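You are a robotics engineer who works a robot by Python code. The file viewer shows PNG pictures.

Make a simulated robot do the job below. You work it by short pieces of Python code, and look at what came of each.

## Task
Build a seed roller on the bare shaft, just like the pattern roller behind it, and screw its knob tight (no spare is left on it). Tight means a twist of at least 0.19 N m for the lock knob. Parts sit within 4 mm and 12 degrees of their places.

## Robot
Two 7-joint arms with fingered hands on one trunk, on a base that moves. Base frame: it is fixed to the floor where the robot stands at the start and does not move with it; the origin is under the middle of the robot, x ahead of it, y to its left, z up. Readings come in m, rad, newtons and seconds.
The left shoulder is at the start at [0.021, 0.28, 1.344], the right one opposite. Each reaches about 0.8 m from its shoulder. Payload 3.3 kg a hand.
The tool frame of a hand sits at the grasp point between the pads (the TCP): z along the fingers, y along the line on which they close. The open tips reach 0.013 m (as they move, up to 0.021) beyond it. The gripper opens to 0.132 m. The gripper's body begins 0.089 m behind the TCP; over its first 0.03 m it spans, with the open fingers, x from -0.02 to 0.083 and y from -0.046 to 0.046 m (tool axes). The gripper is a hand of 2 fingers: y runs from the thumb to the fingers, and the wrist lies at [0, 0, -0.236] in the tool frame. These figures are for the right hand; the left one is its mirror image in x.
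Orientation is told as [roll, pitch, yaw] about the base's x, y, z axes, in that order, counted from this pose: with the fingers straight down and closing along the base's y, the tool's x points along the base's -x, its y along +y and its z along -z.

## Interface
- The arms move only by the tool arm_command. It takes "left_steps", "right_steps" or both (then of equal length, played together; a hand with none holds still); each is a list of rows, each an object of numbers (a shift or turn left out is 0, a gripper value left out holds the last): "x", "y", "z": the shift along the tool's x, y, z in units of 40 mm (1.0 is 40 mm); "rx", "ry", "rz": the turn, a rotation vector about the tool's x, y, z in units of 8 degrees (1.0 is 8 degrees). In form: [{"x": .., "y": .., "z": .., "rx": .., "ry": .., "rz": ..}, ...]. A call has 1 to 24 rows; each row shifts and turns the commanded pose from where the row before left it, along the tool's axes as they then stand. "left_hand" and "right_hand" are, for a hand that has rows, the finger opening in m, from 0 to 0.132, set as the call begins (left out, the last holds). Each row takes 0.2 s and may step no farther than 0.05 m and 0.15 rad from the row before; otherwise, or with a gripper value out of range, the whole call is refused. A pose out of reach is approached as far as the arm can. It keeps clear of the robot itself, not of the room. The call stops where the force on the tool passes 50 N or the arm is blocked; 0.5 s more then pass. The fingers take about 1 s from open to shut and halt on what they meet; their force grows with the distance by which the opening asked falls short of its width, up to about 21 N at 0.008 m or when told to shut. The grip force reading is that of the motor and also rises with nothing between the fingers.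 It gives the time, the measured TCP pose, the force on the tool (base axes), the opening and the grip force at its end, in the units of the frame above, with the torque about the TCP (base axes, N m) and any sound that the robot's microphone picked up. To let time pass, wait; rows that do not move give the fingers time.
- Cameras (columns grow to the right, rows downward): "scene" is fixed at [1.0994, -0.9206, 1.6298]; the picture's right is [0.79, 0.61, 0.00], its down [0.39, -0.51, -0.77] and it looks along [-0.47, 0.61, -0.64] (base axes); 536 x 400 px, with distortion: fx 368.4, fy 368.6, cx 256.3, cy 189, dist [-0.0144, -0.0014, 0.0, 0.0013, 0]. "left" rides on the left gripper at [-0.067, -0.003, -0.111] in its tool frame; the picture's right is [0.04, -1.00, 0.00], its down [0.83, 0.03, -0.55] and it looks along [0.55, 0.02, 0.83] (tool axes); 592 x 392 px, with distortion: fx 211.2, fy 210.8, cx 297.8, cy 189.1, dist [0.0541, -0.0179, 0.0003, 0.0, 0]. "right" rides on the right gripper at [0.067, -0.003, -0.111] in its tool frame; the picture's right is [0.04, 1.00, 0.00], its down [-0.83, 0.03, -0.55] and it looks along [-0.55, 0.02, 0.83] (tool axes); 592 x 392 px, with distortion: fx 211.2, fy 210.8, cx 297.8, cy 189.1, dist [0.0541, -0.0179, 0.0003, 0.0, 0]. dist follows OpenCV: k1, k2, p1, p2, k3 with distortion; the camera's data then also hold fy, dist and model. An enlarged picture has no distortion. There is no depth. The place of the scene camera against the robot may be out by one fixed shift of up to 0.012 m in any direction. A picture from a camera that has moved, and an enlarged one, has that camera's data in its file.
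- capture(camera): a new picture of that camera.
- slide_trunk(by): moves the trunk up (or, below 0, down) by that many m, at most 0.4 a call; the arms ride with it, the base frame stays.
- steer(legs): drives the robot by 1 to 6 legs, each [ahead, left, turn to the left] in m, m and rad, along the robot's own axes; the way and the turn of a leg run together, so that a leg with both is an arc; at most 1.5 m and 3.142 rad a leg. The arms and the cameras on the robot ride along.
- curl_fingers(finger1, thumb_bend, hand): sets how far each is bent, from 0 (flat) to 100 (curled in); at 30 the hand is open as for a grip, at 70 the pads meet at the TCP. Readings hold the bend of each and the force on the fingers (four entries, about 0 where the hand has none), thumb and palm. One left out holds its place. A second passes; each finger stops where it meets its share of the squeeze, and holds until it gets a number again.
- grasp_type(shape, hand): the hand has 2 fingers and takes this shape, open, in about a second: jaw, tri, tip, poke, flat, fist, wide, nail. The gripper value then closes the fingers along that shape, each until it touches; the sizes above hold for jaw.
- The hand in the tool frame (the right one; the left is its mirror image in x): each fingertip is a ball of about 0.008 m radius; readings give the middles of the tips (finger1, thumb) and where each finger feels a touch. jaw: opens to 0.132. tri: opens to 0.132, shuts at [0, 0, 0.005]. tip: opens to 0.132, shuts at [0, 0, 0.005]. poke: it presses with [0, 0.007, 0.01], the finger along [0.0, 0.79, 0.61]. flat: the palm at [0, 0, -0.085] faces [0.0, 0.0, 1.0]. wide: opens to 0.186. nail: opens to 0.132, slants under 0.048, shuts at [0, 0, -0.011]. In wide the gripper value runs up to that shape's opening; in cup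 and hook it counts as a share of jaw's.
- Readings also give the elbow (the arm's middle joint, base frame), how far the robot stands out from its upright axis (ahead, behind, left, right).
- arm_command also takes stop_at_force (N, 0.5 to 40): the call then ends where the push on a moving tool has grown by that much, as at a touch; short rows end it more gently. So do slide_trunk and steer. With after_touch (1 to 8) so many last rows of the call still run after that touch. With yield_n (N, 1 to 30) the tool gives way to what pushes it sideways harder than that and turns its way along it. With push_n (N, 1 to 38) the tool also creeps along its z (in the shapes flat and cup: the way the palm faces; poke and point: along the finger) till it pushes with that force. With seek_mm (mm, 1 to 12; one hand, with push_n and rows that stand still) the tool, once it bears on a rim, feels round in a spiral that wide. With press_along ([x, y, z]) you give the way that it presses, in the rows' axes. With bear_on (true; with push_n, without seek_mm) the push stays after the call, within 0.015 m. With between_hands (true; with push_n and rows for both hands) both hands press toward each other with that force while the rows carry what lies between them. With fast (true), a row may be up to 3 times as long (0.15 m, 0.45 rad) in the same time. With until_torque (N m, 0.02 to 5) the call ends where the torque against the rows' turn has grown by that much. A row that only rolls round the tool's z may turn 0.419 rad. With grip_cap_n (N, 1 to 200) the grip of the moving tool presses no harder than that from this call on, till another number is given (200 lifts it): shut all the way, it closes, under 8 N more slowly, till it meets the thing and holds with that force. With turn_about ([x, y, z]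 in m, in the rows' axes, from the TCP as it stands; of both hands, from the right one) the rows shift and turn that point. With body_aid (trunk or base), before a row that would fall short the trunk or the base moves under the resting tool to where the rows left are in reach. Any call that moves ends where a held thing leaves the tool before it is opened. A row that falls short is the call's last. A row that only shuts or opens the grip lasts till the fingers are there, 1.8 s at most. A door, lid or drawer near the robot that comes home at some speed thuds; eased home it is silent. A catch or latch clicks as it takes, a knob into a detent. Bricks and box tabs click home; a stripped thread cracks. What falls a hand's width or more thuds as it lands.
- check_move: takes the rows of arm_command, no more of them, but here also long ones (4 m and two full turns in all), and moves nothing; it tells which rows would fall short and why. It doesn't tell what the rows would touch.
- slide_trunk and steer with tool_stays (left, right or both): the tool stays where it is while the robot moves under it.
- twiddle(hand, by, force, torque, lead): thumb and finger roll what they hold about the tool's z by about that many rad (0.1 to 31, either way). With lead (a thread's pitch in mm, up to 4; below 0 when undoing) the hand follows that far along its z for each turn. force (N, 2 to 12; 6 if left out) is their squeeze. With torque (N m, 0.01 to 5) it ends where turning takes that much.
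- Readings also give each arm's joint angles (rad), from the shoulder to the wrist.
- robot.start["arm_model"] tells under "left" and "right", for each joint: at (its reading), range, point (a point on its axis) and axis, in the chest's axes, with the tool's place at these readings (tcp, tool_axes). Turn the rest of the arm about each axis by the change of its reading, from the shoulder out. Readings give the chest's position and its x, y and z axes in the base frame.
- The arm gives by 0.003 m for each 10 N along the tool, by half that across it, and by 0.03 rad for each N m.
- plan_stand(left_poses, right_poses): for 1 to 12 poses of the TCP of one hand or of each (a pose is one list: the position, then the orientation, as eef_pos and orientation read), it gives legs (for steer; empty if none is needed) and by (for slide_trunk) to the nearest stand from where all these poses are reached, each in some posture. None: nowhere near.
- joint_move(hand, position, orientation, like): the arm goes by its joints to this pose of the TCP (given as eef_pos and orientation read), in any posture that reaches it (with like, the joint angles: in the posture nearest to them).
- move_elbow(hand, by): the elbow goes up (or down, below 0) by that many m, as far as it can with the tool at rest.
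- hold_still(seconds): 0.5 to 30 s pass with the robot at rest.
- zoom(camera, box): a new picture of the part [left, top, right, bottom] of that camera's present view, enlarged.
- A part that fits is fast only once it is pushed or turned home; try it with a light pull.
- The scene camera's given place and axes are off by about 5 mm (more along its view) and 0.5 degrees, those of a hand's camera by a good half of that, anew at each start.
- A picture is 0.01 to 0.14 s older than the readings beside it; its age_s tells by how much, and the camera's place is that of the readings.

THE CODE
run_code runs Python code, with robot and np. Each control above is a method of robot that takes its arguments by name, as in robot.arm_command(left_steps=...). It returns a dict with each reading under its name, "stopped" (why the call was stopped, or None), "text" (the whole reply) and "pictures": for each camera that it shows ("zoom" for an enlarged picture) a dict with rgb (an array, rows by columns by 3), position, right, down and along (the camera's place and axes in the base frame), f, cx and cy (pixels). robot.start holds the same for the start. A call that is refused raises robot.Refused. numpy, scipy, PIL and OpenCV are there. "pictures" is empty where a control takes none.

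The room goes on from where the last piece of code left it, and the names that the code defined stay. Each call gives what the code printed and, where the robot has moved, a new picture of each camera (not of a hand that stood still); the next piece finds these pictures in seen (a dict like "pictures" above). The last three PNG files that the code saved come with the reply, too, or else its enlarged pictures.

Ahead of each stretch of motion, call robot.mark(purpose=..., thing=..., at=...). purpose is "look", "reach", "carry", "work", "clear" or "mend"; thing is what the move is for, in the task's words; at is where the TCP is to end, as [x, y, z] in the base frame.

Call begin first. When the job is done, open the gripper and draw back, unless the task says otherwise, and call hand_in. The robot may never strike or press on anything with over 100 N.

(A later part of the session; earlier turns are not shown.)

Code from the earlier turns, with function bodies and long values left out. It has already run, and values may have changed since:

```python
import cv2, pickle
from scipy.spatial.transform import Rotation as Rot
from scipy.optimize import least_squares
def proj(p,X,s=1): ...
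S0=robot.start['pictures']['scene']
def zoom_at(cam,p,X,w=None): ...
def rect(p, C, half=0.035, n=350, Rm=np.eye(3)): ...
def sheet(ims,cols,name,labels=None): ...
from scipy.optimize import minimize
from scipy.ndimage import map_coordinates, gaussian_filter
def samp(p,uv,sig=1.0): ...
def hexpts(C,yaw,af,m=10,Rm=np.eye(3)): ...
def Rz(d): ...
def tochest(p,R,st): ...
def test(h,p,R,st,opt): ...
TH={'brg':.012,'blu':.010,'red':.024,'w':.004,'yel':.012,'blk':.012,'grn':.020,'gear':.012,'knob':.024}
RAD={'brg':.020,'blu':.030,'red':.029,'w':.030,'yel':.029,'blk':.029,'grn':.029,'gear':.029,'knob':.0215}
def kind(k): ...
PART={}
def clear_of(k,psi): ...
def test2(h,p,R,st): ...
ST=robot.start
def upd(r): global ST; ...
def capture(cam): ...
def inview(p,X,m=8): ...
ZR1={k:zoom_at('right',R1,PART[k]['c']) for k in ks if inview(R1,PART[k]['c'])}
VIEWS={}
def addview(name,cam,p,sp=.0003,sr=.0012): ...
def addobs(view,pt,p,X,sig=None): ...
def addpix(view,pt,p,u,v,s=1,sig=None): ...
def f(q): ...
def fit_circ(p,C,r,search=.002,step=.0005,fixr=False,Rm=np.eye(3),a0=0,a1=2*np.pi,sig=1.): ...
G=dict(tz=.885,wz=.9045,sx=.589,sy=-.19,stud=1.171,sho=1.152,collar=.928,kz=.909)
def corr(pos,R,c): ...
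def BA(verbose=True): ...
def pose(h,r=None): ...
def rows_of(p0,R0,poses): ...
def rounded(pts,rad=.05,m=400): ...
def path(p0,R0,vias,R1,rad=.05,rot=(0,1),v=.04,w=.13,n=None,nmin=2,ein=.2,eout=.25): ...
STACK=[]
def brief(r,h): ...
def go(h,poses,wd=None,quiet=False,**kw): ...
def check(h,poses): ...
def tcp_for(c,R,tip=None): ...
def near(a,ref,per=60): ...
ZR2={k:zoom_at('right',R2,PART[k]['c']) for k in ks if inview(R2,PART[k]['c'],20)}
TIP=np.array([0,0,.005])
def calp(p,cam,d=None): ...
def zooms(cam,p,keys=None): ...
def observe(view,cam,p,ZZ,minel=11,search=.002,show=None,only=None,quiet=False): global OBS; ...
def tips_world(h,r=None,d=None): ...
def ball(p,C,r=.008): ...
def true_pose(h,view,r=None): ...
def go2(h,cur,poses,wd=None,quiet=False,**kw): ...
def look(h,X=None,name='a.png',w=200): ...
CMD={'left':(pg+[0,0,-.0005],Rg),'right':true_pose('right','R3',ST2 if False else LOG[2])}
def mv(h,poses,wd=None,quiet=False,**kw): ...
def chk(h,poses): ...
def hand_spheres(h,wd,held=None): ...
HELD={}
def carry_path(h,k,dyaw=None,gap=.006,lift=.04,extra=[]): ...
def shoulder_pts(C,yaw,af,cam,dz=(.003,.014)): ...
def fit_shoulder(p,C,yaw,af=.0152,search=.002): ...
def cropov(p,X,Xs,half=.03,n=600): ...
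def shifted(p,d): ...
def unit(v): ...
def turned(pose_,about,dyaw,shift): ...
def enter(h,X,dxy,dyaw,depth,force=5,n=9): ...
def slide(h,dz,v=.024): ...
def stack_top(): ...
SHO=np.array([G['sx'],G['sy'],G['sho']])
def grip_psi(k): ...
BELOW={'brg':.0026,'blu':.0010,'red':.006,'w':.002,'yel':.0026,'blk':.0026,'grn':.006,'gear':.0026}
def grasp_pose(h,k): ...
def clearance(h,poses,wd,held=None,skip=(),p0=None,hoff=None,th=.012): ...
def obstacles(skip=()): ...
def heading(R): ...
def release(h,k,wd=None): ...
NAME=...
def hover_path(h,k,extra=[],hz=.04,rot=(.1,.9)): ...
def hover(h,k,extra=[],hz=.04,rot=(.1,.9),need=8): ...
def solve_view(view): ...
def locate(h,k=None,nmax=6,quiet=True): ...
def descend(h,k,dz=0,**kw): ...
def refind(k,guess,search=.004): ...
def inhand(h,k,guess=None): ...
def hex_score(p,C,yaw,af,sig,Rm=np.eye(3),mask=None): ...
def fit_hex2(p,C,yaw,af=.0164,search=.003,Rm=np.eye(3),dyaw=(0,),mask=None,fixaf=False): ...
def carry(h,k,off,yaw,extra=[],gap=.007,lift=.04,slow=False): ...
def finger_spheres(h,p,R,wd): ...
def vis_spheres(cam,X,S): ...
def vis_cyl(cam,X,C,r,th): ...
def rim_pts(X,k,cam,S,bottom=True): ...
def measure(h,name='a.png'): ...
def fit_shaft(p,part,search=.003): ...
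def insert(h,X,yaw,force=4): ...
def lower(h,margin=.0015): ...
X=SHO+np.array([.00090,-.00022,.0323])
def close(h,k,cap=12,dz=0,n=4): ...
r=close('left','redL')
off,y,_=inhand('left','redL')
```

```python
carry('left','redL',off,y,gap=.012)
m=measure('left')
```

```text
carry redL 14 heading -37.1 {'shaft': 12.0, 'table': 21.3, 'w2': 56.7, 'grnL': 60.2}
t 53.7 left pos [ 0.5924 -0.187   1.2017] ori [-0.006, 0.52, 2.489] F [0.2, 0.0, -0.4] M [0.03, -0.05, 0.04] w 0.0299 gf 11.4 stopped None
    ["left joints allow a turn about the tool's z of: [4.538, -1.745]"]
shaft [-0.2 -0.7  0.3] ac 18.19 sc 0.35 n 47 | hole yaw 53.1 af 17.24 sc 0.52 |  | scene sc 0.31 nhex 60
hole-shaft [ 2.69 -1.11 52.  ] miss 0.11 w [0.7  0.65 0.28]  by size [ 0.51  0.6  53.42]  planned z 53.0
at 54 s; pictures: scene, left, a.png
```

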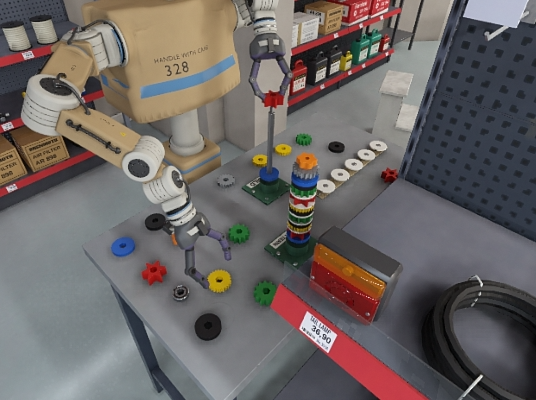

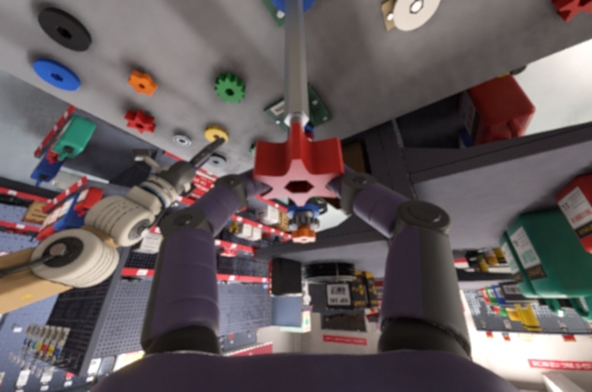

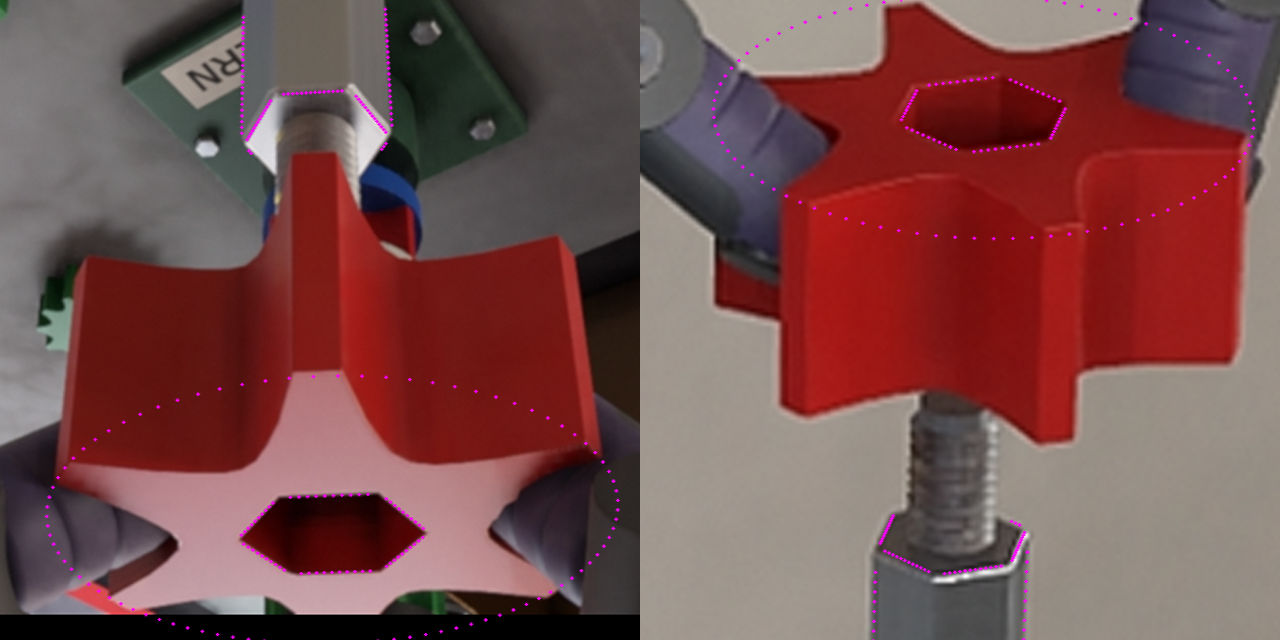

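```python
def folded(p,C,yaw,N,phase,n=640,half=.032):
    im=np.sqrt(rect(p,C,half=half,n=n).astype(np.float32)/255.); im=gaussian_filter(im,(1.5,1.5,0))
    g=np.sqrt(sum((np.gradient(im[...,c],axis=a))**2 for c in range(3) for a in(0,1))); g=np.sqrt(g)
    us=np.arange(.012,.0315,.00005); vs=np.arange(0,.016,.00005); U,V=np.meshgrid(us,vs); acc=[]
    for i in range(N):
        a=np.radians(yaw+phase+360*i/N)
        for s in(1,-1):
            x=U*np.cos(a)-s*V*np.sin(a); y=U*np.sin(a)+s*V*np.cos(a)
            acc.append(map_coordinates(g,[(half-y)/(2*half)*n-.5,(x+half)/(2*half)*n-.5],order=1,mode='nearest'))
    m=np.median(acc,0); return us,vs,m
FO={}; ims=[]
for t,k,N,phs,ZZ,vw in (('red','redR',6,30,ZR1,'R1'),('grn','grnR',12,0,ZR2,'R2'),('yel','yel1',24,0,ZR1,'R1'),('gear','gear',18,30,ZR2,'R2')):
    zc=calp(ZZ[k],'right',VIEWS[vw]['d']); X,y,af,sc=fit_hex2(zc,PART[k]['c'],PART[k]['yaw'],search=.001)
    us,vs,mm=folded(zc,X,y,N,phs); FO[t]=(us,vs,mm,N,phs)
    im=np.repeat((np.clip(mm/mm.max(),0,1)**2*255).astype(np.uint8)[...,None],3,2).copy()
    for u in np.arange(15,32,5): x=int((u*1e-3-.012)/.00005); cv2.line(im,(x,0),(x,8),(255,0,255),1); cv2.putText(im,str(u),(x-8,22),0,.4,(255,0,255),1)
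    ims.append(cv2.resize(im,None,fx=1.6,fy=1.6))
sheet(ims,2,'a.png')
```

```text
at 54 s; pictures: a.png
```

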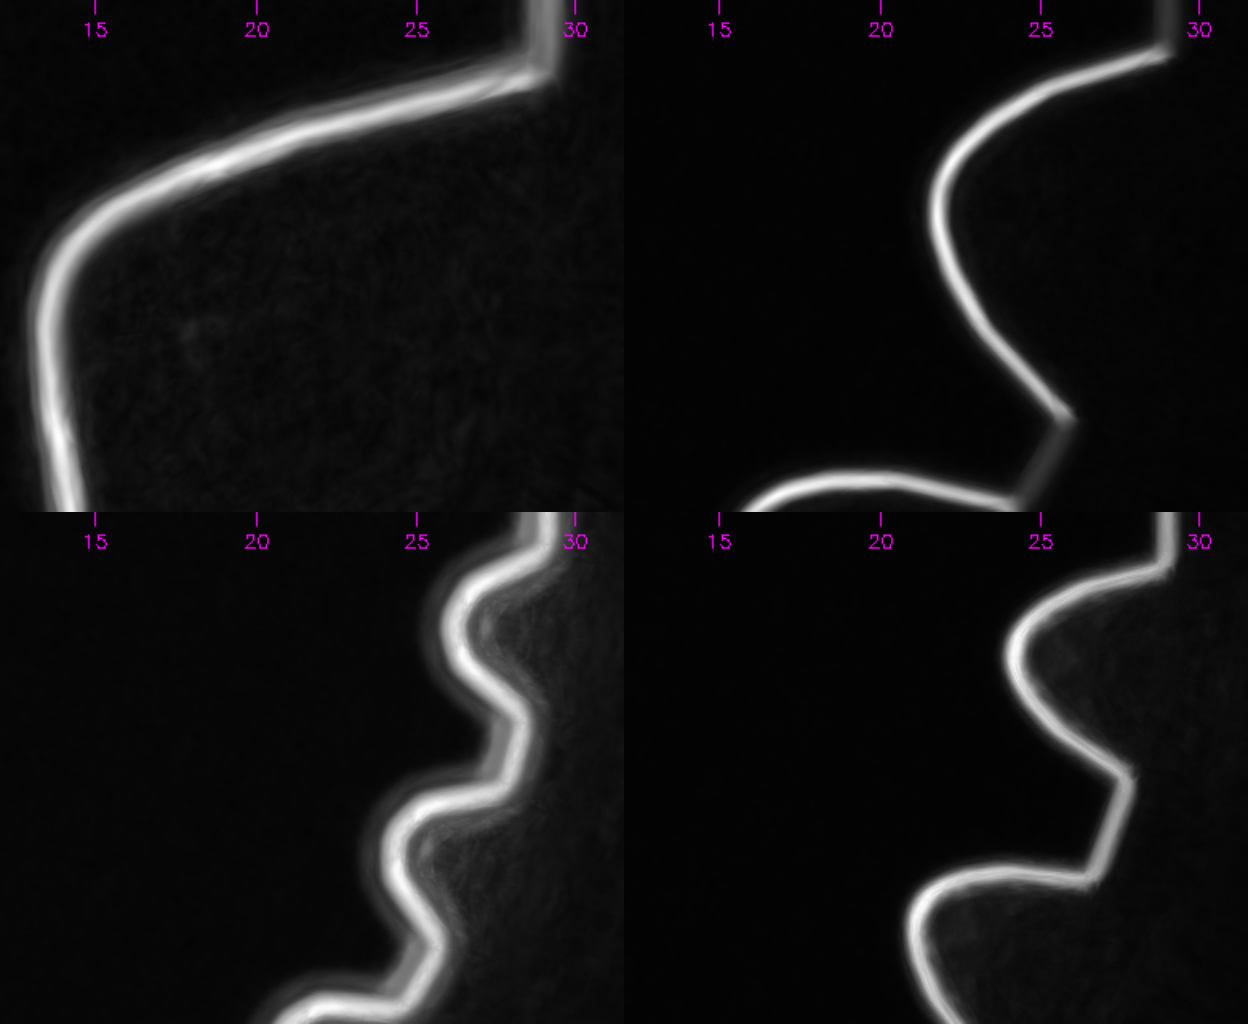

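```python
def prof(phi,N,R,D,fr):
    per=2*np.pi/N; s=(np.mod(phi,per)/per-fr/2)/(1-fr)
    return R-D*np.where((s>0)&(s<1),np.sin(np.pi*np.clip(s,0,1)),0)
SHAPE={}
for t,(D0,f0) in dict(red=(13.5,.15),grn=(6.5,.22),yel=(2.8,.33),gear=(4.6,.33)).items():
    us,vs,mm,N,phs=FO[t]; ph_=np.linspace(0,np.pi/N,80)
    def f(q):
        r=prof(ph_,N,q[0]*1e-3,q[1]*1e-3,q[2]*.1); return -map_coordinates(mm,[r*np.sin(ph_)/.00005,(r*np.cos(ph_)-.012)/.00005],order=1).mean()/mm.max()
    q=np.array([29,D0,f0*10]); o=minimize(f,q,method='Nelder-Mead',options=dict(initial_simplex=np.vstack([q,q+np.eye(3)*.2]))); print(t,o.x,o.fun)
    SHAPE[t]=(N,phs,.029,o.x[1]*1e-3*29/o.x[0],o.x[2]*.1)
def outline(t):
    if t in SHAPE:
        N,phs,R,D,fr=SHAPE[t]; a=np.linspace(0,2*np.pi,7200); r=prof(a-np.radians(phs),N,R,D,fr)
    else: a=np.linspace(0,2*np.pi,7200); r=0*a+{'blu':.030,'w':.030,'blk':.029,'brg':.0135}[t]
    P=np.c_[r*np.cos(a),r*np.sin(a),0*a]; s=np.r_[0,np.cumsum(np.linalg.norm(np.diff(P,axis=0),axis=1))]
    ss=np.arange(.0005,s[-1]-.0005,.0011); f=lambda x:np.c_[np.interp(x,s,P[:,0]),np.interp(x,s,P[:,1]),0*x]
    X=f(ss); A=f(ss+.0004)-X; B=X-f(ss-.0004); A/=np.linalg.norm(A,axis=1)[:,None]; B/=np.linalg.norm(B,axis=1)[:,None]
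    ok=(A*B).sum(1)>.93; T=A+B; return X[ok],(T/np.linalg.norm(T,axis=1)[:,None])[ok]
OUT={t:outline(t) for t in('red','grn','yel','gear','blu','w','blk','brg')}
def edge_find(p,X,T,rng,sig=1.):
    uv=proj(p,X); t=proj(p,X+T*1e-4)-uv; t/=np.linalg.norm(t,axis=1)[:,None]; n=np.c_[-t[:,1],t[:,0]]
    g=np.arange(-rng-1,rng+1.01,.25); P=(uv[:,None]+n[:,None]*g[None,:,None]).reshape(-1,2)
    I=(samp(p,P,sig)+samp(p,P+np.repeat(t,len(g),0)*1.5,sig)+samp(p,P-np.repeat(t,len(g),0)*1.5,sig)).reshape(len(X),len(g),3)**2/9
    D=np.linalg.norm(I[:,8:]-I[:,:-8],axis=2); gg=g[4:-4]
    i=np.argmax(D*np.exp(-.5*(gg/rng)**2),1); j=np.clip(i,1,len(gg)-2); ar=np.arange(len(X))
    for _ in range(4): j=np.clip(j+np.where(D[ar,j+1]>D[ar,j],1,0)-np.where(D[ar,j-1]>D[ar,j],1,0),1,len(gg)-2)
    H,W=p['rgb'].shape[:2]; st=D[ar,j]
    ok=(j>1)&(j<len(gg)-2)&(st>.012)&(uv[:,0]>6)&(uv[:,0]<W-7)&(uv[:,1]>6)&(uv[:,1]<H-7)
    return uv+n*gg[j][:,None],n,ok*np.clip(st/.05,0,1)
def joint_fit(h,k,X0,yaw0,zh,zs,S,name='a.png'):
    t=kind(k); O,OT=OUT[t]; H,HT=hexpts(np.zeros(3),0,.0167,m=12); hd_=heading(CMD[h][1]); lat=np.array([-hd_[1],hd_[0],0])
    def Rm(q): return Rot.from_rotvec(np.radians(q[4])*lat+np.radians(q[5])*hd_).as_matrix()@Rz(yaw0+q[3])
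    def pts(q,i,which):
        P,T=(O,OT) if which==0 else (H,HT); N=np.cross(T,[0,0,1.])
        R=Rm(q); return (P+N*q[6+2*i+which]*1e-3)@R.T+X0+q[:3]*1e-3,T@R.T
    q=np.zeros(11); cams=[zh,zs]; along=unit(SHO-zh['position'])
    def cam(q,i): return shifted(zh,along*q[10]*1e-3) if i==0 else zs
    for it,(rh,rs) in enumerate(((9,4),(6,3),(4,2),(3,2))):
        D=[]
        for i in(0,1):
            for which in(0,1):
                P,T=pts(q,i,which); c=cam(q,i); v=vis_spheres(c['position'],P,S); uv,n,w=edge_find(c,P,T,(rh,rs)[i]); D.append((i,which,uv,n,w*v))
        def res(q):
            out=[((proj(cam(q,i),pts(q,i,which)[0])-uv)*n).sum(1)*np.sqrt(w)/(.8,.5)[i] for i,which,uv,n,w in D]
            return np.concatenate(out+[3*q[4:6]/4,3*(q[6:10]-np.array([0,0,0,0]))/np.array([.05,.2,.15,.2]),3*q[10:]/1.2])
        o=least_squares(res,q,loss='cauchy' if it else 'soft_l1',f_scale=1.5); q=o.x
    sd=3*np.sqrt(np.diag(np.linalg.pinv(o.jac.T@o.jac)))
    X=X0+q[:3]*1e-3; R=Rm(q); ax=R[:,2]
    print('joint: hole-shaft',np.round((X-SHO)*1e3,2),'yaw %.1f pitch %.1f roll %.1f'%(yaw0+q[3],q[4],q[5]),'dil',np.round(q[6:10],2),'rng %.1f'%q[10],'sd',np.round(sd[:6],2),'n',[int((d[4]>0).sum()) for d in D],'inl %.2f'%np.mean(np.abs(o.fun[o.fun!=0])<1.5))
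    if name:
        mid=(X*.62+SHO*.38)
        sheet([cropov(cam(q,i),mid,[pts(q,i,wh)[0][D[2*i+wh][4]>0] for wh in(0,1)]+[shoulder_pts(SHO,G['syaw'],.0152,cam(q,i)['position'])[0]],half=.036,n=700) for i in(0,1)],2,name)
    return X,yaw0+q[3],ax,q
S=finger_spheres('left',*CMD['left'],.030); S[:,3]-=.0015
X,yw,ax,q=joint_fit('left','redL',m['X'],m['yaw'],m['zh'],m['zs'],S)
```

```text
red [369.3076 353.2722 -44.2463] -0.8107948303222656
grn [29.0002  6.4615  1.0099] -0.7683053016662598
yel [29.1005  2.681   2.7102] -0.9307655692100525
gear [28.9585  4.4868  2.7363] -0.8492672443389893
joint: hole-shaft [ 2.89 -1.28 52.03] yaw 53.5 pitch -1.8 roll 0.5 dil [ 0.    0.09 -0.01 -0.19] rng -0.5 sd [0.43 0.38 0.3  1.65 0.78 0.62] n [4, 72, 6, 72] inl 0.93
at 54 s; pictures: a.png
```

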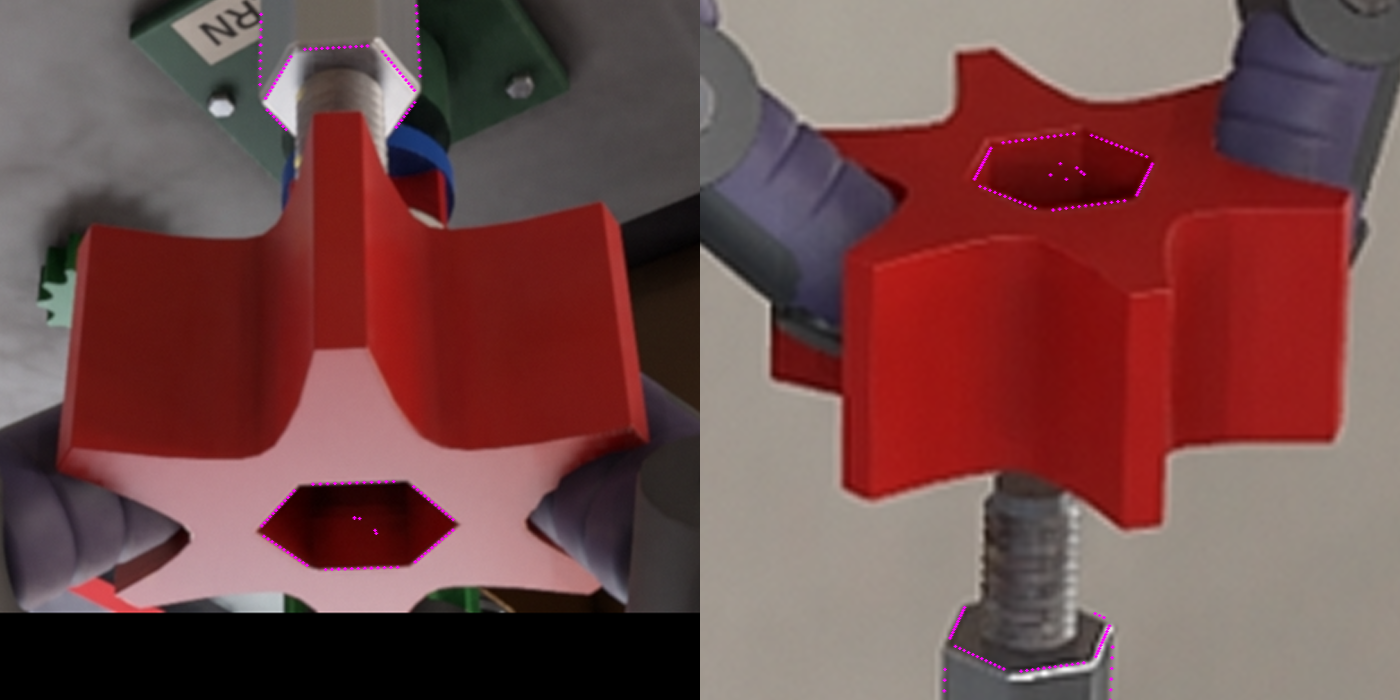

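```python
from scipy.ndimage import gaussian_filter1d
TIPW={'red':.0023,'grn':.0017,'yel':.00125,'gear':.0017}; PROF={}
for t in TIPW:
    us,vs,mm,N,phs=FO[t]; p0=np.arcsin(TIPW[t]/.029); ph_=np.linspace(p0,np.pi/N,60); rr=np.arange(.0135,.0296,.00002)
    m2=gaussian_filter(mm,2.5)
    r=np.array([rr[np.argmax(map_coordinates(m2,[rr*np.sin(a)/.00005,(rr*np.cos(a)-.012)/.00005],order=1))] for a in ph_])
    s=(ph_-p0)/(np.pi/N-p0); B=np.array([np.sin((2*j+1)*np.pi/2*s) for j in range(4)]).T
    co=np.linalg.lstsq(B[4:],(.029-r)[4:],rcond=None)[0]; print(t,co*1e3,np.abs(B@co-(.029-r))[4:].max()*1e3); PROF[t]=(N,phs,p0,co)
def outline(t):
    a=np.linspace(0,2*np.pi,14400)
    if t in PROF:
        N,phs,p0,co=PROF[t]; per=2*np.pi/N; u=np.abs(np.mod(a-np.radians(phs)+per/2,per)-per/2); s=np.clip((u-p0)/(per/2-p0),0,1)
        r=.029-sum(c*np.sin((2*j+1)*np.pi/2*s) for j,c in enumerate(co))
    else: r=0*a+{'blu':.030,'w':.030,'blk':.029,'brg':.0135}[t]
    P=np.c_[r*np.cos(a),r*np.sin(a),0*a]; s=np.r_[0,np.cumsum(np.linalg.norm(np.diff(P,axis=0),axis=1))]
    ss=np.arange(.0005,s[-1]-.0005,.0011); f=lambda x:np.c_[np.interp(x,s,P[:,0]),np.interp(x,s,P[:,1]),0*x]
    X=f(ss); A=f(ss+.0004)-X; B=X-f(ss-.0004); A/=np.linalg.norm(A,axis=1)[:,None]; B/=np.linalg.norm(B,axis=1)[:,None]
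    ok=(A*B).sum(1)>.93; T=A+B; return X[ok],(T/np.linalg.norm(T,axis=1)[:,None])[ok]
OUT={t:outline(t) for t in('red','grn','yel','gear','blu','w','blk','brg')}
X,yw,ax,q=joint_fit('left','redL',m['X'],m['yaw'],m['zh'],m['zs'],S)
```

```text
red [13.9418  1.4374  0.4712  0.2183] 0.21928929202814137
grn [6.9285 0.7594 0.2786 0.1174] 0.143940628537629
yel [ 2.6884  0.1519  0.012  -0.024 ] 0.09673052718188278
gear [4.7966 0.4675 0.1245 0.0402] 0.12217943099636515
joint: hole-shaft [ 2.32 -0.9  52.04] yaw 53.2 pitch -1.4 roll 0.2 dil [-0.3   0.02 -0.17  0.  ] rng 0.6 sd [0.26 0.22 0.17 0.19 0.24 0.18] n [128, 72, 157, 67] inl 0.90
at 54 s; pictures: a.png
```

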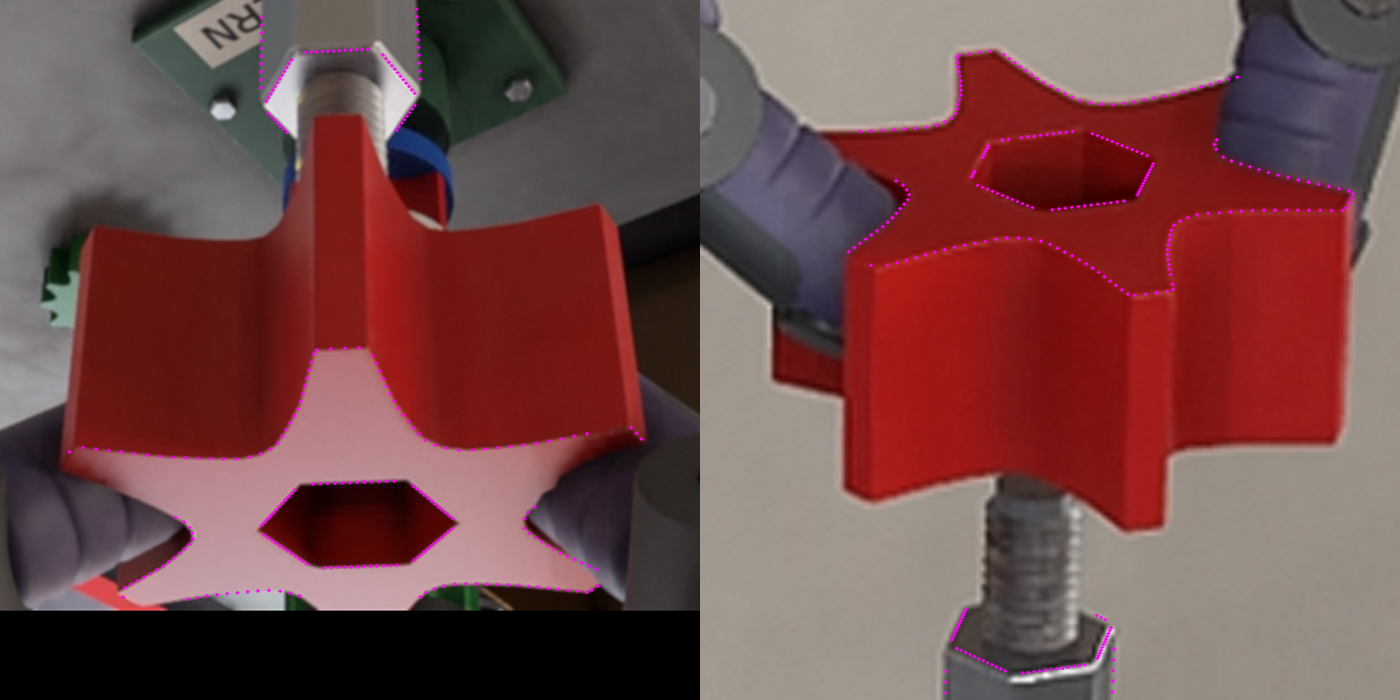

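```python
def insert(h,X,yaw,ax=None,force=4):
    k=HELD[h]['k']; th=TH[kind(k)]; depth=(X[2]-SHO[2])-th+min(max(th,.006),.012)
    D=Rz(G['syaw']-yaw)
    if ax is not None:
        w=np.cross(ax,[0,0,1.]); D=D@Rot.from_rotvec(w).as_matrix()
    p,R=CMD[h]; b=(X+D@(p-X)+np.r_[(SHO-X)[:2],0],D@R); n=max(4,int(np.ceil(depth/.0048)))
    ps=[(b[0]-[0,0,depth*(i+1)/n],b[1]) for i in range(n)]
    HELD[h].update(base=b,top=X[2],X=X.copy(),shift=X-(p+R@HELD[h]['off']))
    r=mv(h,ps,stop_at_force=force)
    if r['stopped'] is None: HELD[h]['ztop']=X[2]-depth
    return r
r=insert('left',X,yw,ax)
if r['stopped'] is None and abs(r['left_ft_force'][2])<3: lower('left')
p,z,s=look('left')
```

```text
t 55.9 left pos [ 0.5912 -0.1862  1.1603] ori [0.008, 0.496, 2.506] F [-0.3, 0.5, 0.0] M [-0.01, 0.0, 0.01] w 0.0299 gf 11.7 stopped None
    ["left joints allow a turn about the tool's z of: [4.538, -1.571]"]
lower 0.1901 10 {'shaft': 5.9, 'on_blu1': 10.4, 'on_brgL': 20.5, 'boss': 36.4}
t 58.4 left pos [ 0.5897 -0.1866  0.97  ] ori [0.008, 0.496, 2.504] F [-0.8, 0.7, -0.4] M [0.02, -0.05, 0.0] w 0.0298 gf 11.6 stopped None
    ["left joints allow a turn about the tool's z of: [2.793, -1.92]"]
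   fingers [10.6, 0.0, 0.0, 0.1, 11.6, 0.1]
at 58 s; pictures: scene, left, a.png
```

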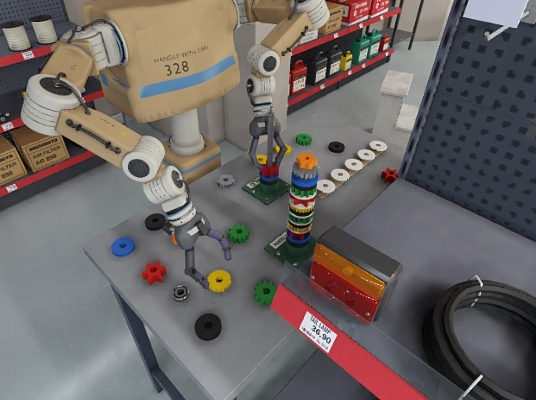

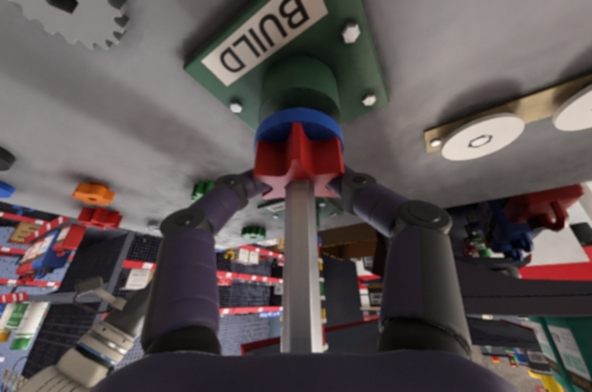

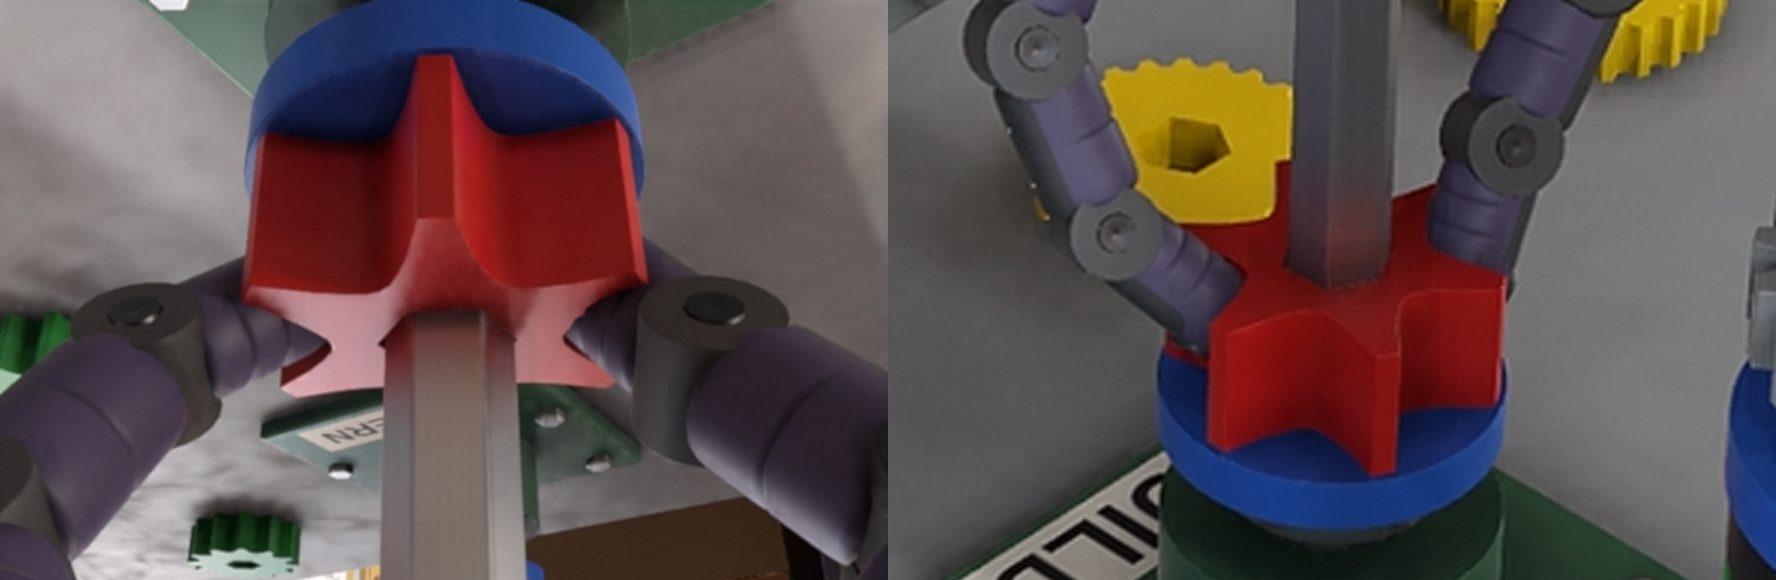

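```python
def release(h,k,wd=None,hold=1):
    p0,R0_=CMD[h]; wd=wd or ST[h+'_gripper_width']+.018
    p1=p0-heading(R0_)*.062+[0,0,.035]
    ps=[(p0,R0_)]*hold+path(p0,R0_,[p1],R0_,v=.026,ein=.4,eout=.05)
    cl=clearance(h,ps,wd); print('release',len(ps),cl)
    assert min(cl.values())>0
    robot.mark(purpose='clear',thing=NAME[kind(k)]+' on the shaft',at=[float(x) for x in p1])
    HELD.pop(h,None)
    return mv(h,ps,wd=wd)
def seen_part(h,k,g=None,name=None,yaw=None):
    # pose of a level part from the hand camera alone; range from its outline
    t=kind(k); ph=capture(h); pc=calp(ph,h); pt,Rt=pose(h); g=pt+Rt@TIP+[0,0,BELOW[t]] if g is None else g
    z=calp(zoom_at(h,pc,g,w=125),h); yaw=PART[k]['yaw'] if yaw is None else yaw
    X0,y,af,sc=fit_hex2(z,g,yaw,af=.0169,search=.003,dyaw=(-4,0,4)); cam=z['position']; X0=cam+(X0-cam)*np.clip(17.0/af,.97,1.03)
    O,OT=OUT[t]; H,HT=hexpts(np.zeros(3),0,.0167,m=12); S=finger_spheres(h,pt,Rt,ST[h+'_gripper_width'])
    def pts(q,wh):
        P,T=(O,OT) if wh==0 else (H,HT); R=Rz(y+q[3]); return (P+np.cross(T,[0,0,1.])*q[4+wh]*1e-3)@R.T+X0+q[:3]*1e-3,T@R.T
    q=np.zeros(6)
    for it,rg in enumerate((12,8,5,3)):
        D=[]
        for wh in(0,1):
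            P,T=pts(q,wh); uv,n,w=edge_find(z,P,T,rg); D.append((wh,uv,n,w*vis_spheres(cam,P,S)))
        def res(q): return np.concatenate([((proj(z,pts(q,wh)[0])-uv)*n).sum(1)*np.sqrt(w)/.8*(1 if wh==0 or t not in('w',) else .5) for wh,uv,n,w in D]+[3*q[4:]/np.array([.05,.2])])
        o=least_squares(res,q,loss='cauchy' if it else 'soft_l1',f_scale=1.5); q=o.x
    X=X0+q[:3]*1e-3; rel=(X-pt-Rt@TIP)@Rz(np.degrees(np.arctan2(Rt[1,2],Rt[0,2])))
    print('seen',k,'top from tips (along,left,up)',np.round(rel*1e3,1),'yaw %.1f'%(y+q[3]),'dil',np.round(q[4:],2),'inl %.2f'%np.mean(np.abs(o.fun[o.fun!=0])<1.5))
    if name:
        s=calp(zoom_at('scene',calp(S0,'scene'),X),'scene'); zz=calp(zoom_at(h,pc,g,w=190),h)
        sheet([cropov(zz,X,[pts(q,wh)[0][D[wh][3]>0] for wh in(0,1)],half=.055,n=700)[120:580],cropov(s,X,[],half=.055,n=700)[120:580]],2,name)
    return Rt.T@(X-pt),y+q[3],rel
STACK.append('redL')
release('left','redL',wd=.074,hold=2); hover('left','w1')
locate('left','w1',quiet=False)
r=descend('left','w1')
off,y,rel=seen_part('left','w1',name='a.png')
```

```text
release 6 {'on_blu1': 15.7, 'on_redL': 18.9, 'shaft': 21.2, 'on_brgL': 29.8}
t 60.9 left pos [ 0.5405 -0.1492  1.0073] ori [0.008, 0.497, 2.505] F [1.5, 0.3, -0.2] M [0.0, 0.04, -0.02] w 0.0745 gf 0.1 stopped None
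    ["left joints allow a turn about the tool's z of: [4.538, -1.396]"]
hover w1 7 {'on_redL': 9.4, 'shaft': 11.5, 'on_blu1': 25.8, 'w1': 32.9}
t 63.3 left pos [ 0.7326 -0.0806  0.9443] ori [0.003, 0.516, 2.356] F [0.1, -0.1, 0.0] M [-0.01, -0.02, -0.01] w 0.0747 gf 0.1 stopped None
    ["left joints allow a turn about the tool's z of: [3.665, -3.316]"]
L14 w1 el 42 [-1.   0.7] yaw 44.4 (44.9) af 16.84 sc 0.50 
L14 w2 el 50 [-1.   0.1] yaw 35.5 (35.7) af 16.91 sc 0.46 
L14 grnR el 15 [-0.1  4.7] yaw 45.0 (43.6) af 16.17 sc 0.38 
locate L14 n 3 ['w1', 'w2', 'grnR'] max res 0.8 true-CMD [-1.3  1.1  2. ] read-CMD [-1.6  1.1  1.2] rot [ 2.3  6.9 -0.3] 
descend w1 3 {'w2': 7.5, 'table': 10.1, 'plate': 55.7, 'w3': 69.2}
t 64.3 left pos [ 0.7348 -0.0831  0.901 ] ori [0.003, 0.516, 2.356] F [0.1, 0.6, 0.5] M [0.01, 0.02, -0.01] w 0.0747 gf 0.1 stopped None
    ["left joints allow a turn about the tool's z of: [3.665, -4.538]"]
seen w1 top from tips (along,left,up) [-2.4  0.9  3.6] yaw 44.5 dil [-0.    0.11] inl 0.99
at 64 s; pictures: scene, left, a.png
```

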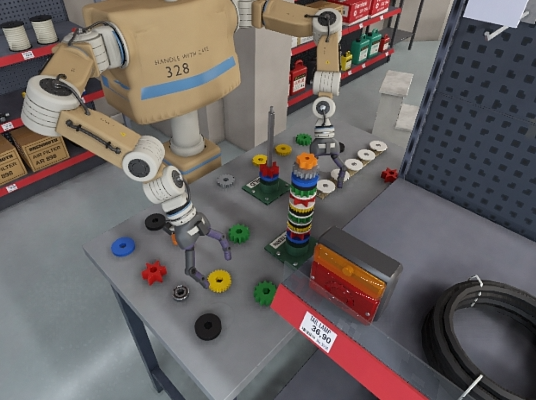

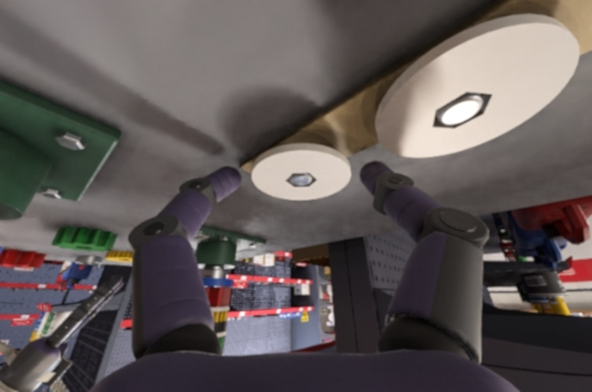

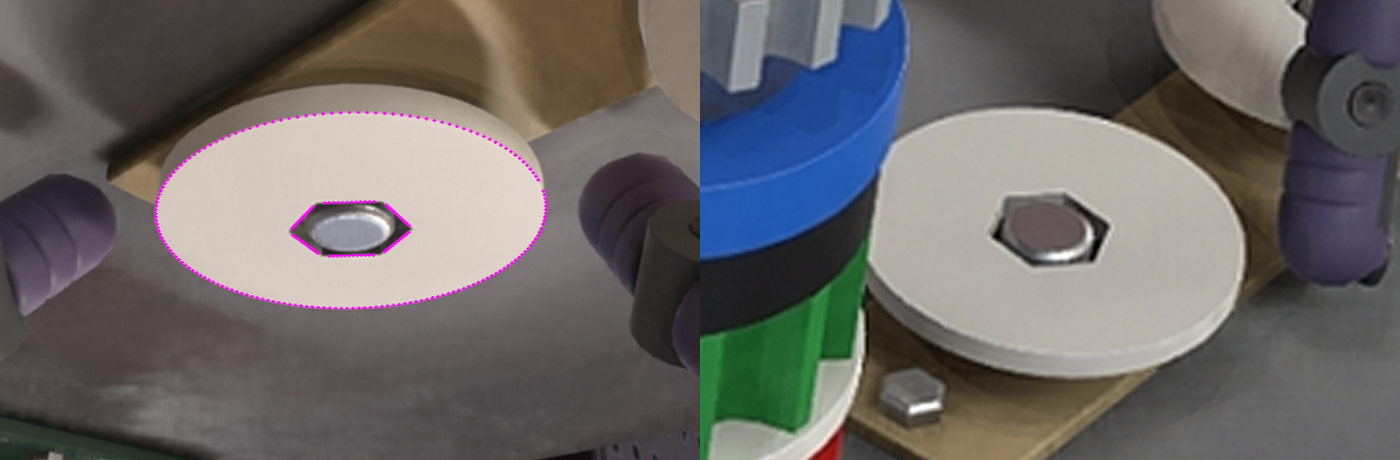

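```python
h='left'; pt,Rt=pose(h); X=pt+Rt@off; pc=calp(capture(h),h)
s=calp(zoom_at('scene',calp(S0,'scene'),X),'scene'); Xs_,ys_,afs,_=fit_hex2(s,X,44.5,af=.0167,search=.002); Xso,rso,_=fit_circ(s,Xs_,.03,search=.001,a0=-2,a1=3.)
print((Xs_-X)*1e3,(Xso-X)*1e3,rso,(X-PART['w1']['c'])*1e3)
s2=shifted(s,X-Xs_)
T=[pt+Rt@np.array([0,sg*(.0747/2+.0081),.0053]) for sg in(1,-1)]
ims=[]
for t in T:
    zt=calp(zoom_at(h,pc,t),h); ims.append(cropov(zt,t,[ball(zt,t)],half=.015,n=450))
ims.append(cropov(s2,T[1],[ball(s2,T[1])],half=.015,n=450)); ims.append(cropov(s2,T[0],[ball(s2,T[0])],half=.015,n=450))
sheet(ims,4,'a.png')
```

```text
[-0.0047 -0.1205  0.    ] [-0.3337 -2.788   0.    ] 32.077265756116276 [-0.408   0.9841 -0.5354]
at 64 s; pictures: a.png
```

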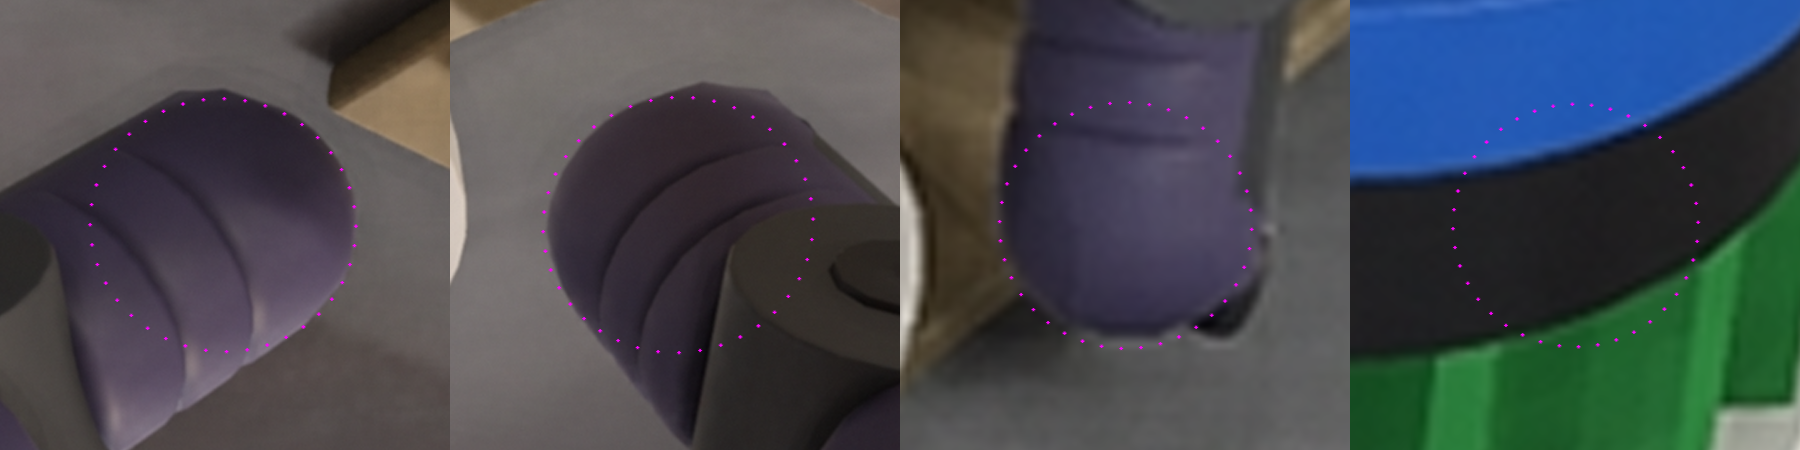

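```python
h='left'; p0,R0_=CMD[h]; B=Rz(np.degrees(np.arctan2(R0_[1,2],R0_[0,2])))
mv(h,[(p0+B@np.array([-.0011,.0005,.0011]),R0_)])
r=close('left','w1',cap=8)
off,y,rel=seen_part('left','w1',name='a.png')
```

```text
t 65.0 left pos [ 0.7351 -0.0816  0.9014] ori [0.003, 0.518, 2.356] F [-0.4, 0.3, 1.2] M [-0.02, 0.0, -0.01] w 0.0747 gf 0.0 stopped None
    ["left joints allow a turn about the tool's z of: [3.665, -4.538]"]
t 66.3 left pos [ 0.735  -0.0817  0.9013] ori [0.003, 0.516, 2.356] F [0.4, -0.2, -0.2] M [0.01, 0.0, -0.03] w 0.0548 gf 7.8 stopped None
    ["left joints allow a turn about the tool's z of: [3.665, -4.538]"]
   fingers [7.3, 0.0, 0.0, 0.0, 7.3, 0.0] [[0.0003, 0.0358, 0.0048], [0.0007, -0.0363, 0.0039]]
seen w1 top from tips (along,left,up) [-2.3 -1.4  3. ] yaw 44.3 dil [-0.   0.1] inl 0.99
at 66 s; pictures: scene, left, a.png
```

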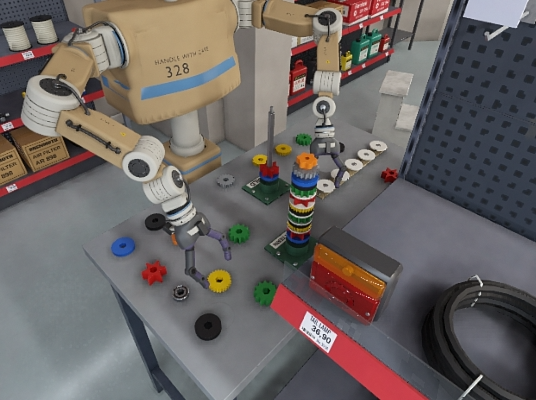

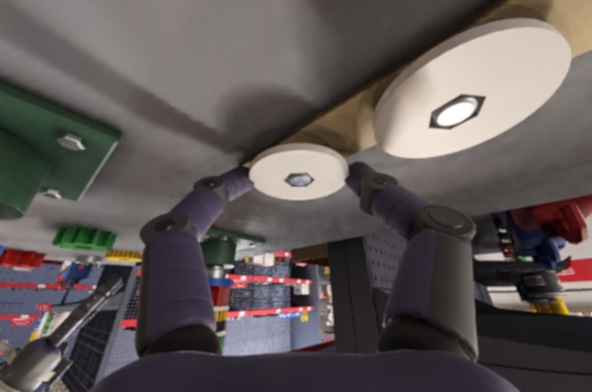

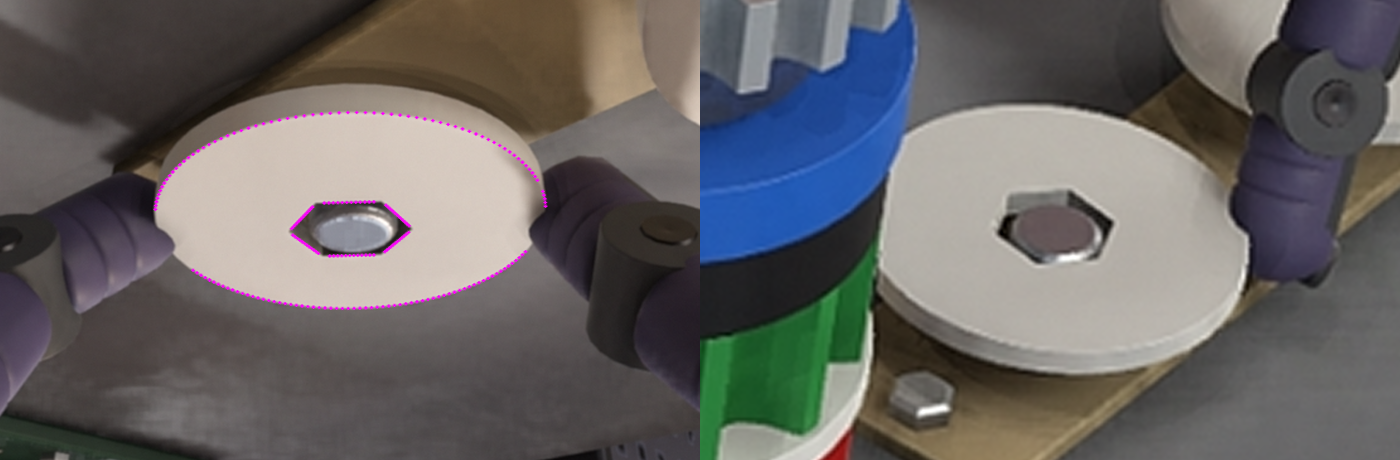

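```python
def align(h,name='a.png'):
    k=HELD[h]['k']; m=measure(h,name=None)
    S=finger_spheres(h,m['X']-CMD[h][1]@HELD[h]['off'],CMD[h][1],ST[h+'_gripper_width']); S[:,3]-=.001
    X,yw,ax,q=joint_fit(h,k,m['X'],m['yaw'],m['zh'],m['zs'],S,name=name)
    return X,yw,ax,q,m
carry('left','w1',off,y,gap=.013,slow=True)
X,yw,ax,q,m=align('left')
```

```text
carry w1 15 heading -35.8 {'shaft': 13.0, 'w2': 29.1, 'table': 38.6, 'plate': 78.4}
t 70.4 left pos [ 0.5955 -0.188   1.184 ] ori [0.002, 0.524, 2.515] F [-0.3, -0.3, 0.5] M [-0.02, 0.01, -0.01] w 0.0547 gf 7.6 stopped None
    ["left joints allow a turn about the tool's z of: [4.538, -1.571]"]
shaft [-0.2 -1.   0.5] ac 18.18 sc 0.38 n 59 | hole yaw 53.5 af 17.01 sc 0.41 | rim: scale -1.8% off (-0.1,-0.1) pitch -0.3 deg | scene sc 0.38 nhex 60
hole-shaft [ 2.87 -1.11 32.22] miss -0.17 w [0.7  0.66 0.28]  by size [ 3.54 -1.57 31.79]  planned z 34.0
joint: hole-shaft [ 3.04 -1.2  32.36] yaw 53.4 pitch -0.3 roll 0.2 dil [-0.01  0.14 -0.03  0.38] rng -0.8 sd [0.1  0.1  0.07 1.64 0.17 0.17] n [141, 72, 93, 66] inl 0.95
at 70 s; pictures: scene, left, a.png
```

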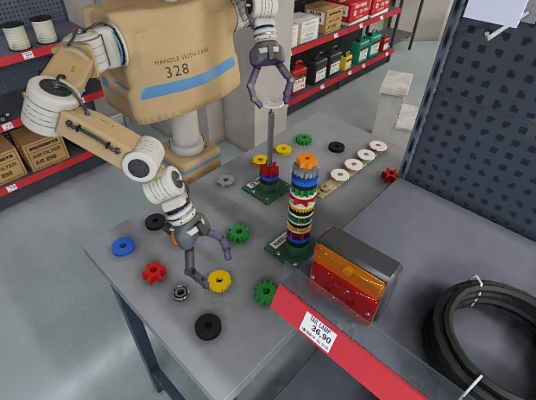

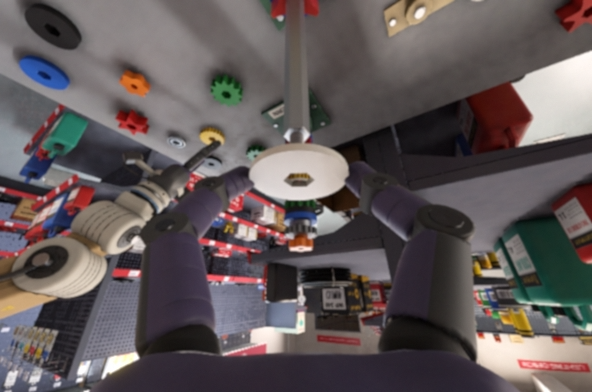

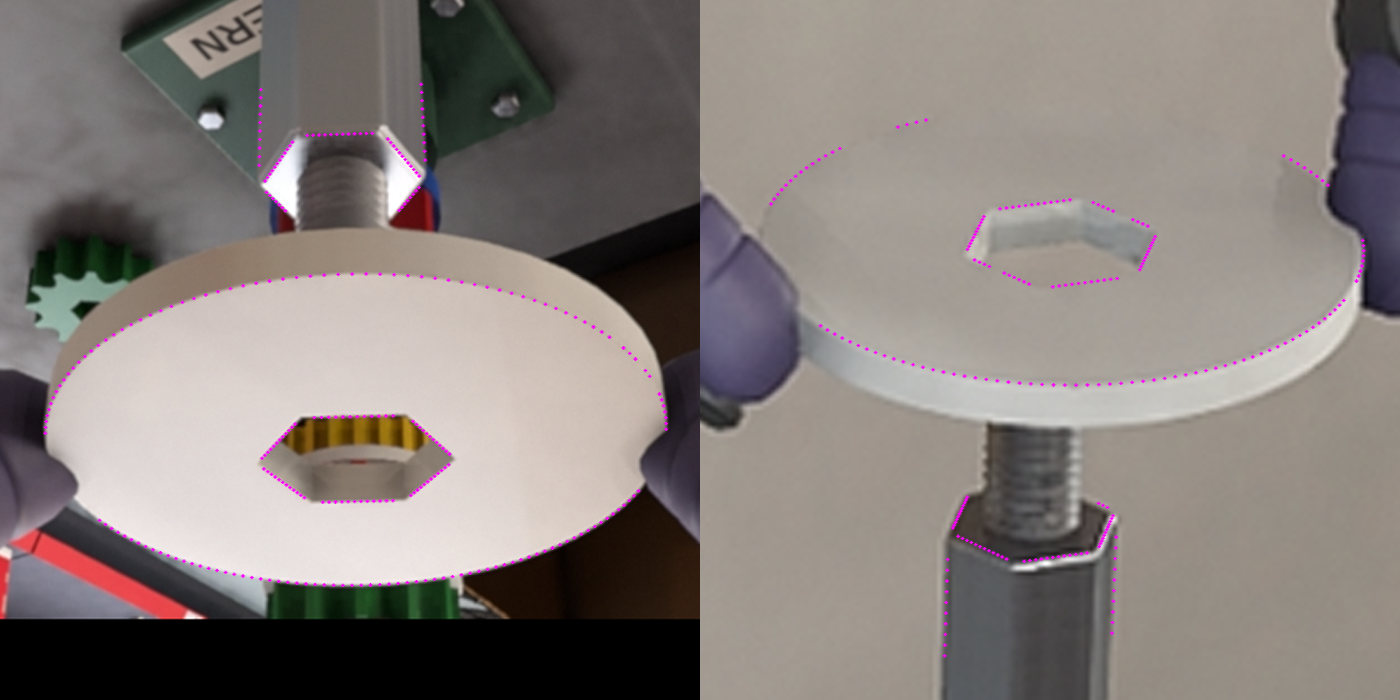

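```python
def put(h,X,yw,ax,force=3.5):
    tilt=np.degrees(np.arccos(ax[2])); k=HELD[h]['k']
    r=insert(h,X,yw,ax if tilt>.6 else None,force)
    if r['stopped'] is not None or abs(r[h+'_ft_force'][2])>3: print('NOT ON'); return False
    r=lower(h)
    return r is None or r['stopped'] is None
ok=put('left',X,yw,ax)
p,z,s=look('left')
```

```text
t 72.4 left pos [ 0.5923 -0.1871  1.1511] ori [0.001, 0.52, 2.522] F [-0.2, -0.2, -0.3] M [0.01, 0.02, 0.02] w 0.0546 gf 8.0 stopped None
    ["left joints allow a turn about the tool's z of: [4.538, -1.571]"]
lower 0.1721 9 {'on_redL': 9.2, 'shaft': 17.7, 'on_blu1': 20.5, 'on_brgL': 32.9}
t 74.7 left pos [ 0.5931 -0.1869  0.9787] ori [0.001, 0.522, 2.524] F [-0.9, -0.8, -0.2] M [-0.02, -0.01, 0.03] w 0.0546 gf 8.3 stopped None
    ["left joints allow a turn about the tool's z of: [3.142, -1.745]"]
   fingers [7.6, 0.0, 0.1, 0.1, 7.3, 0.1]
at 75 s; pictures: scene, left, a.png
```

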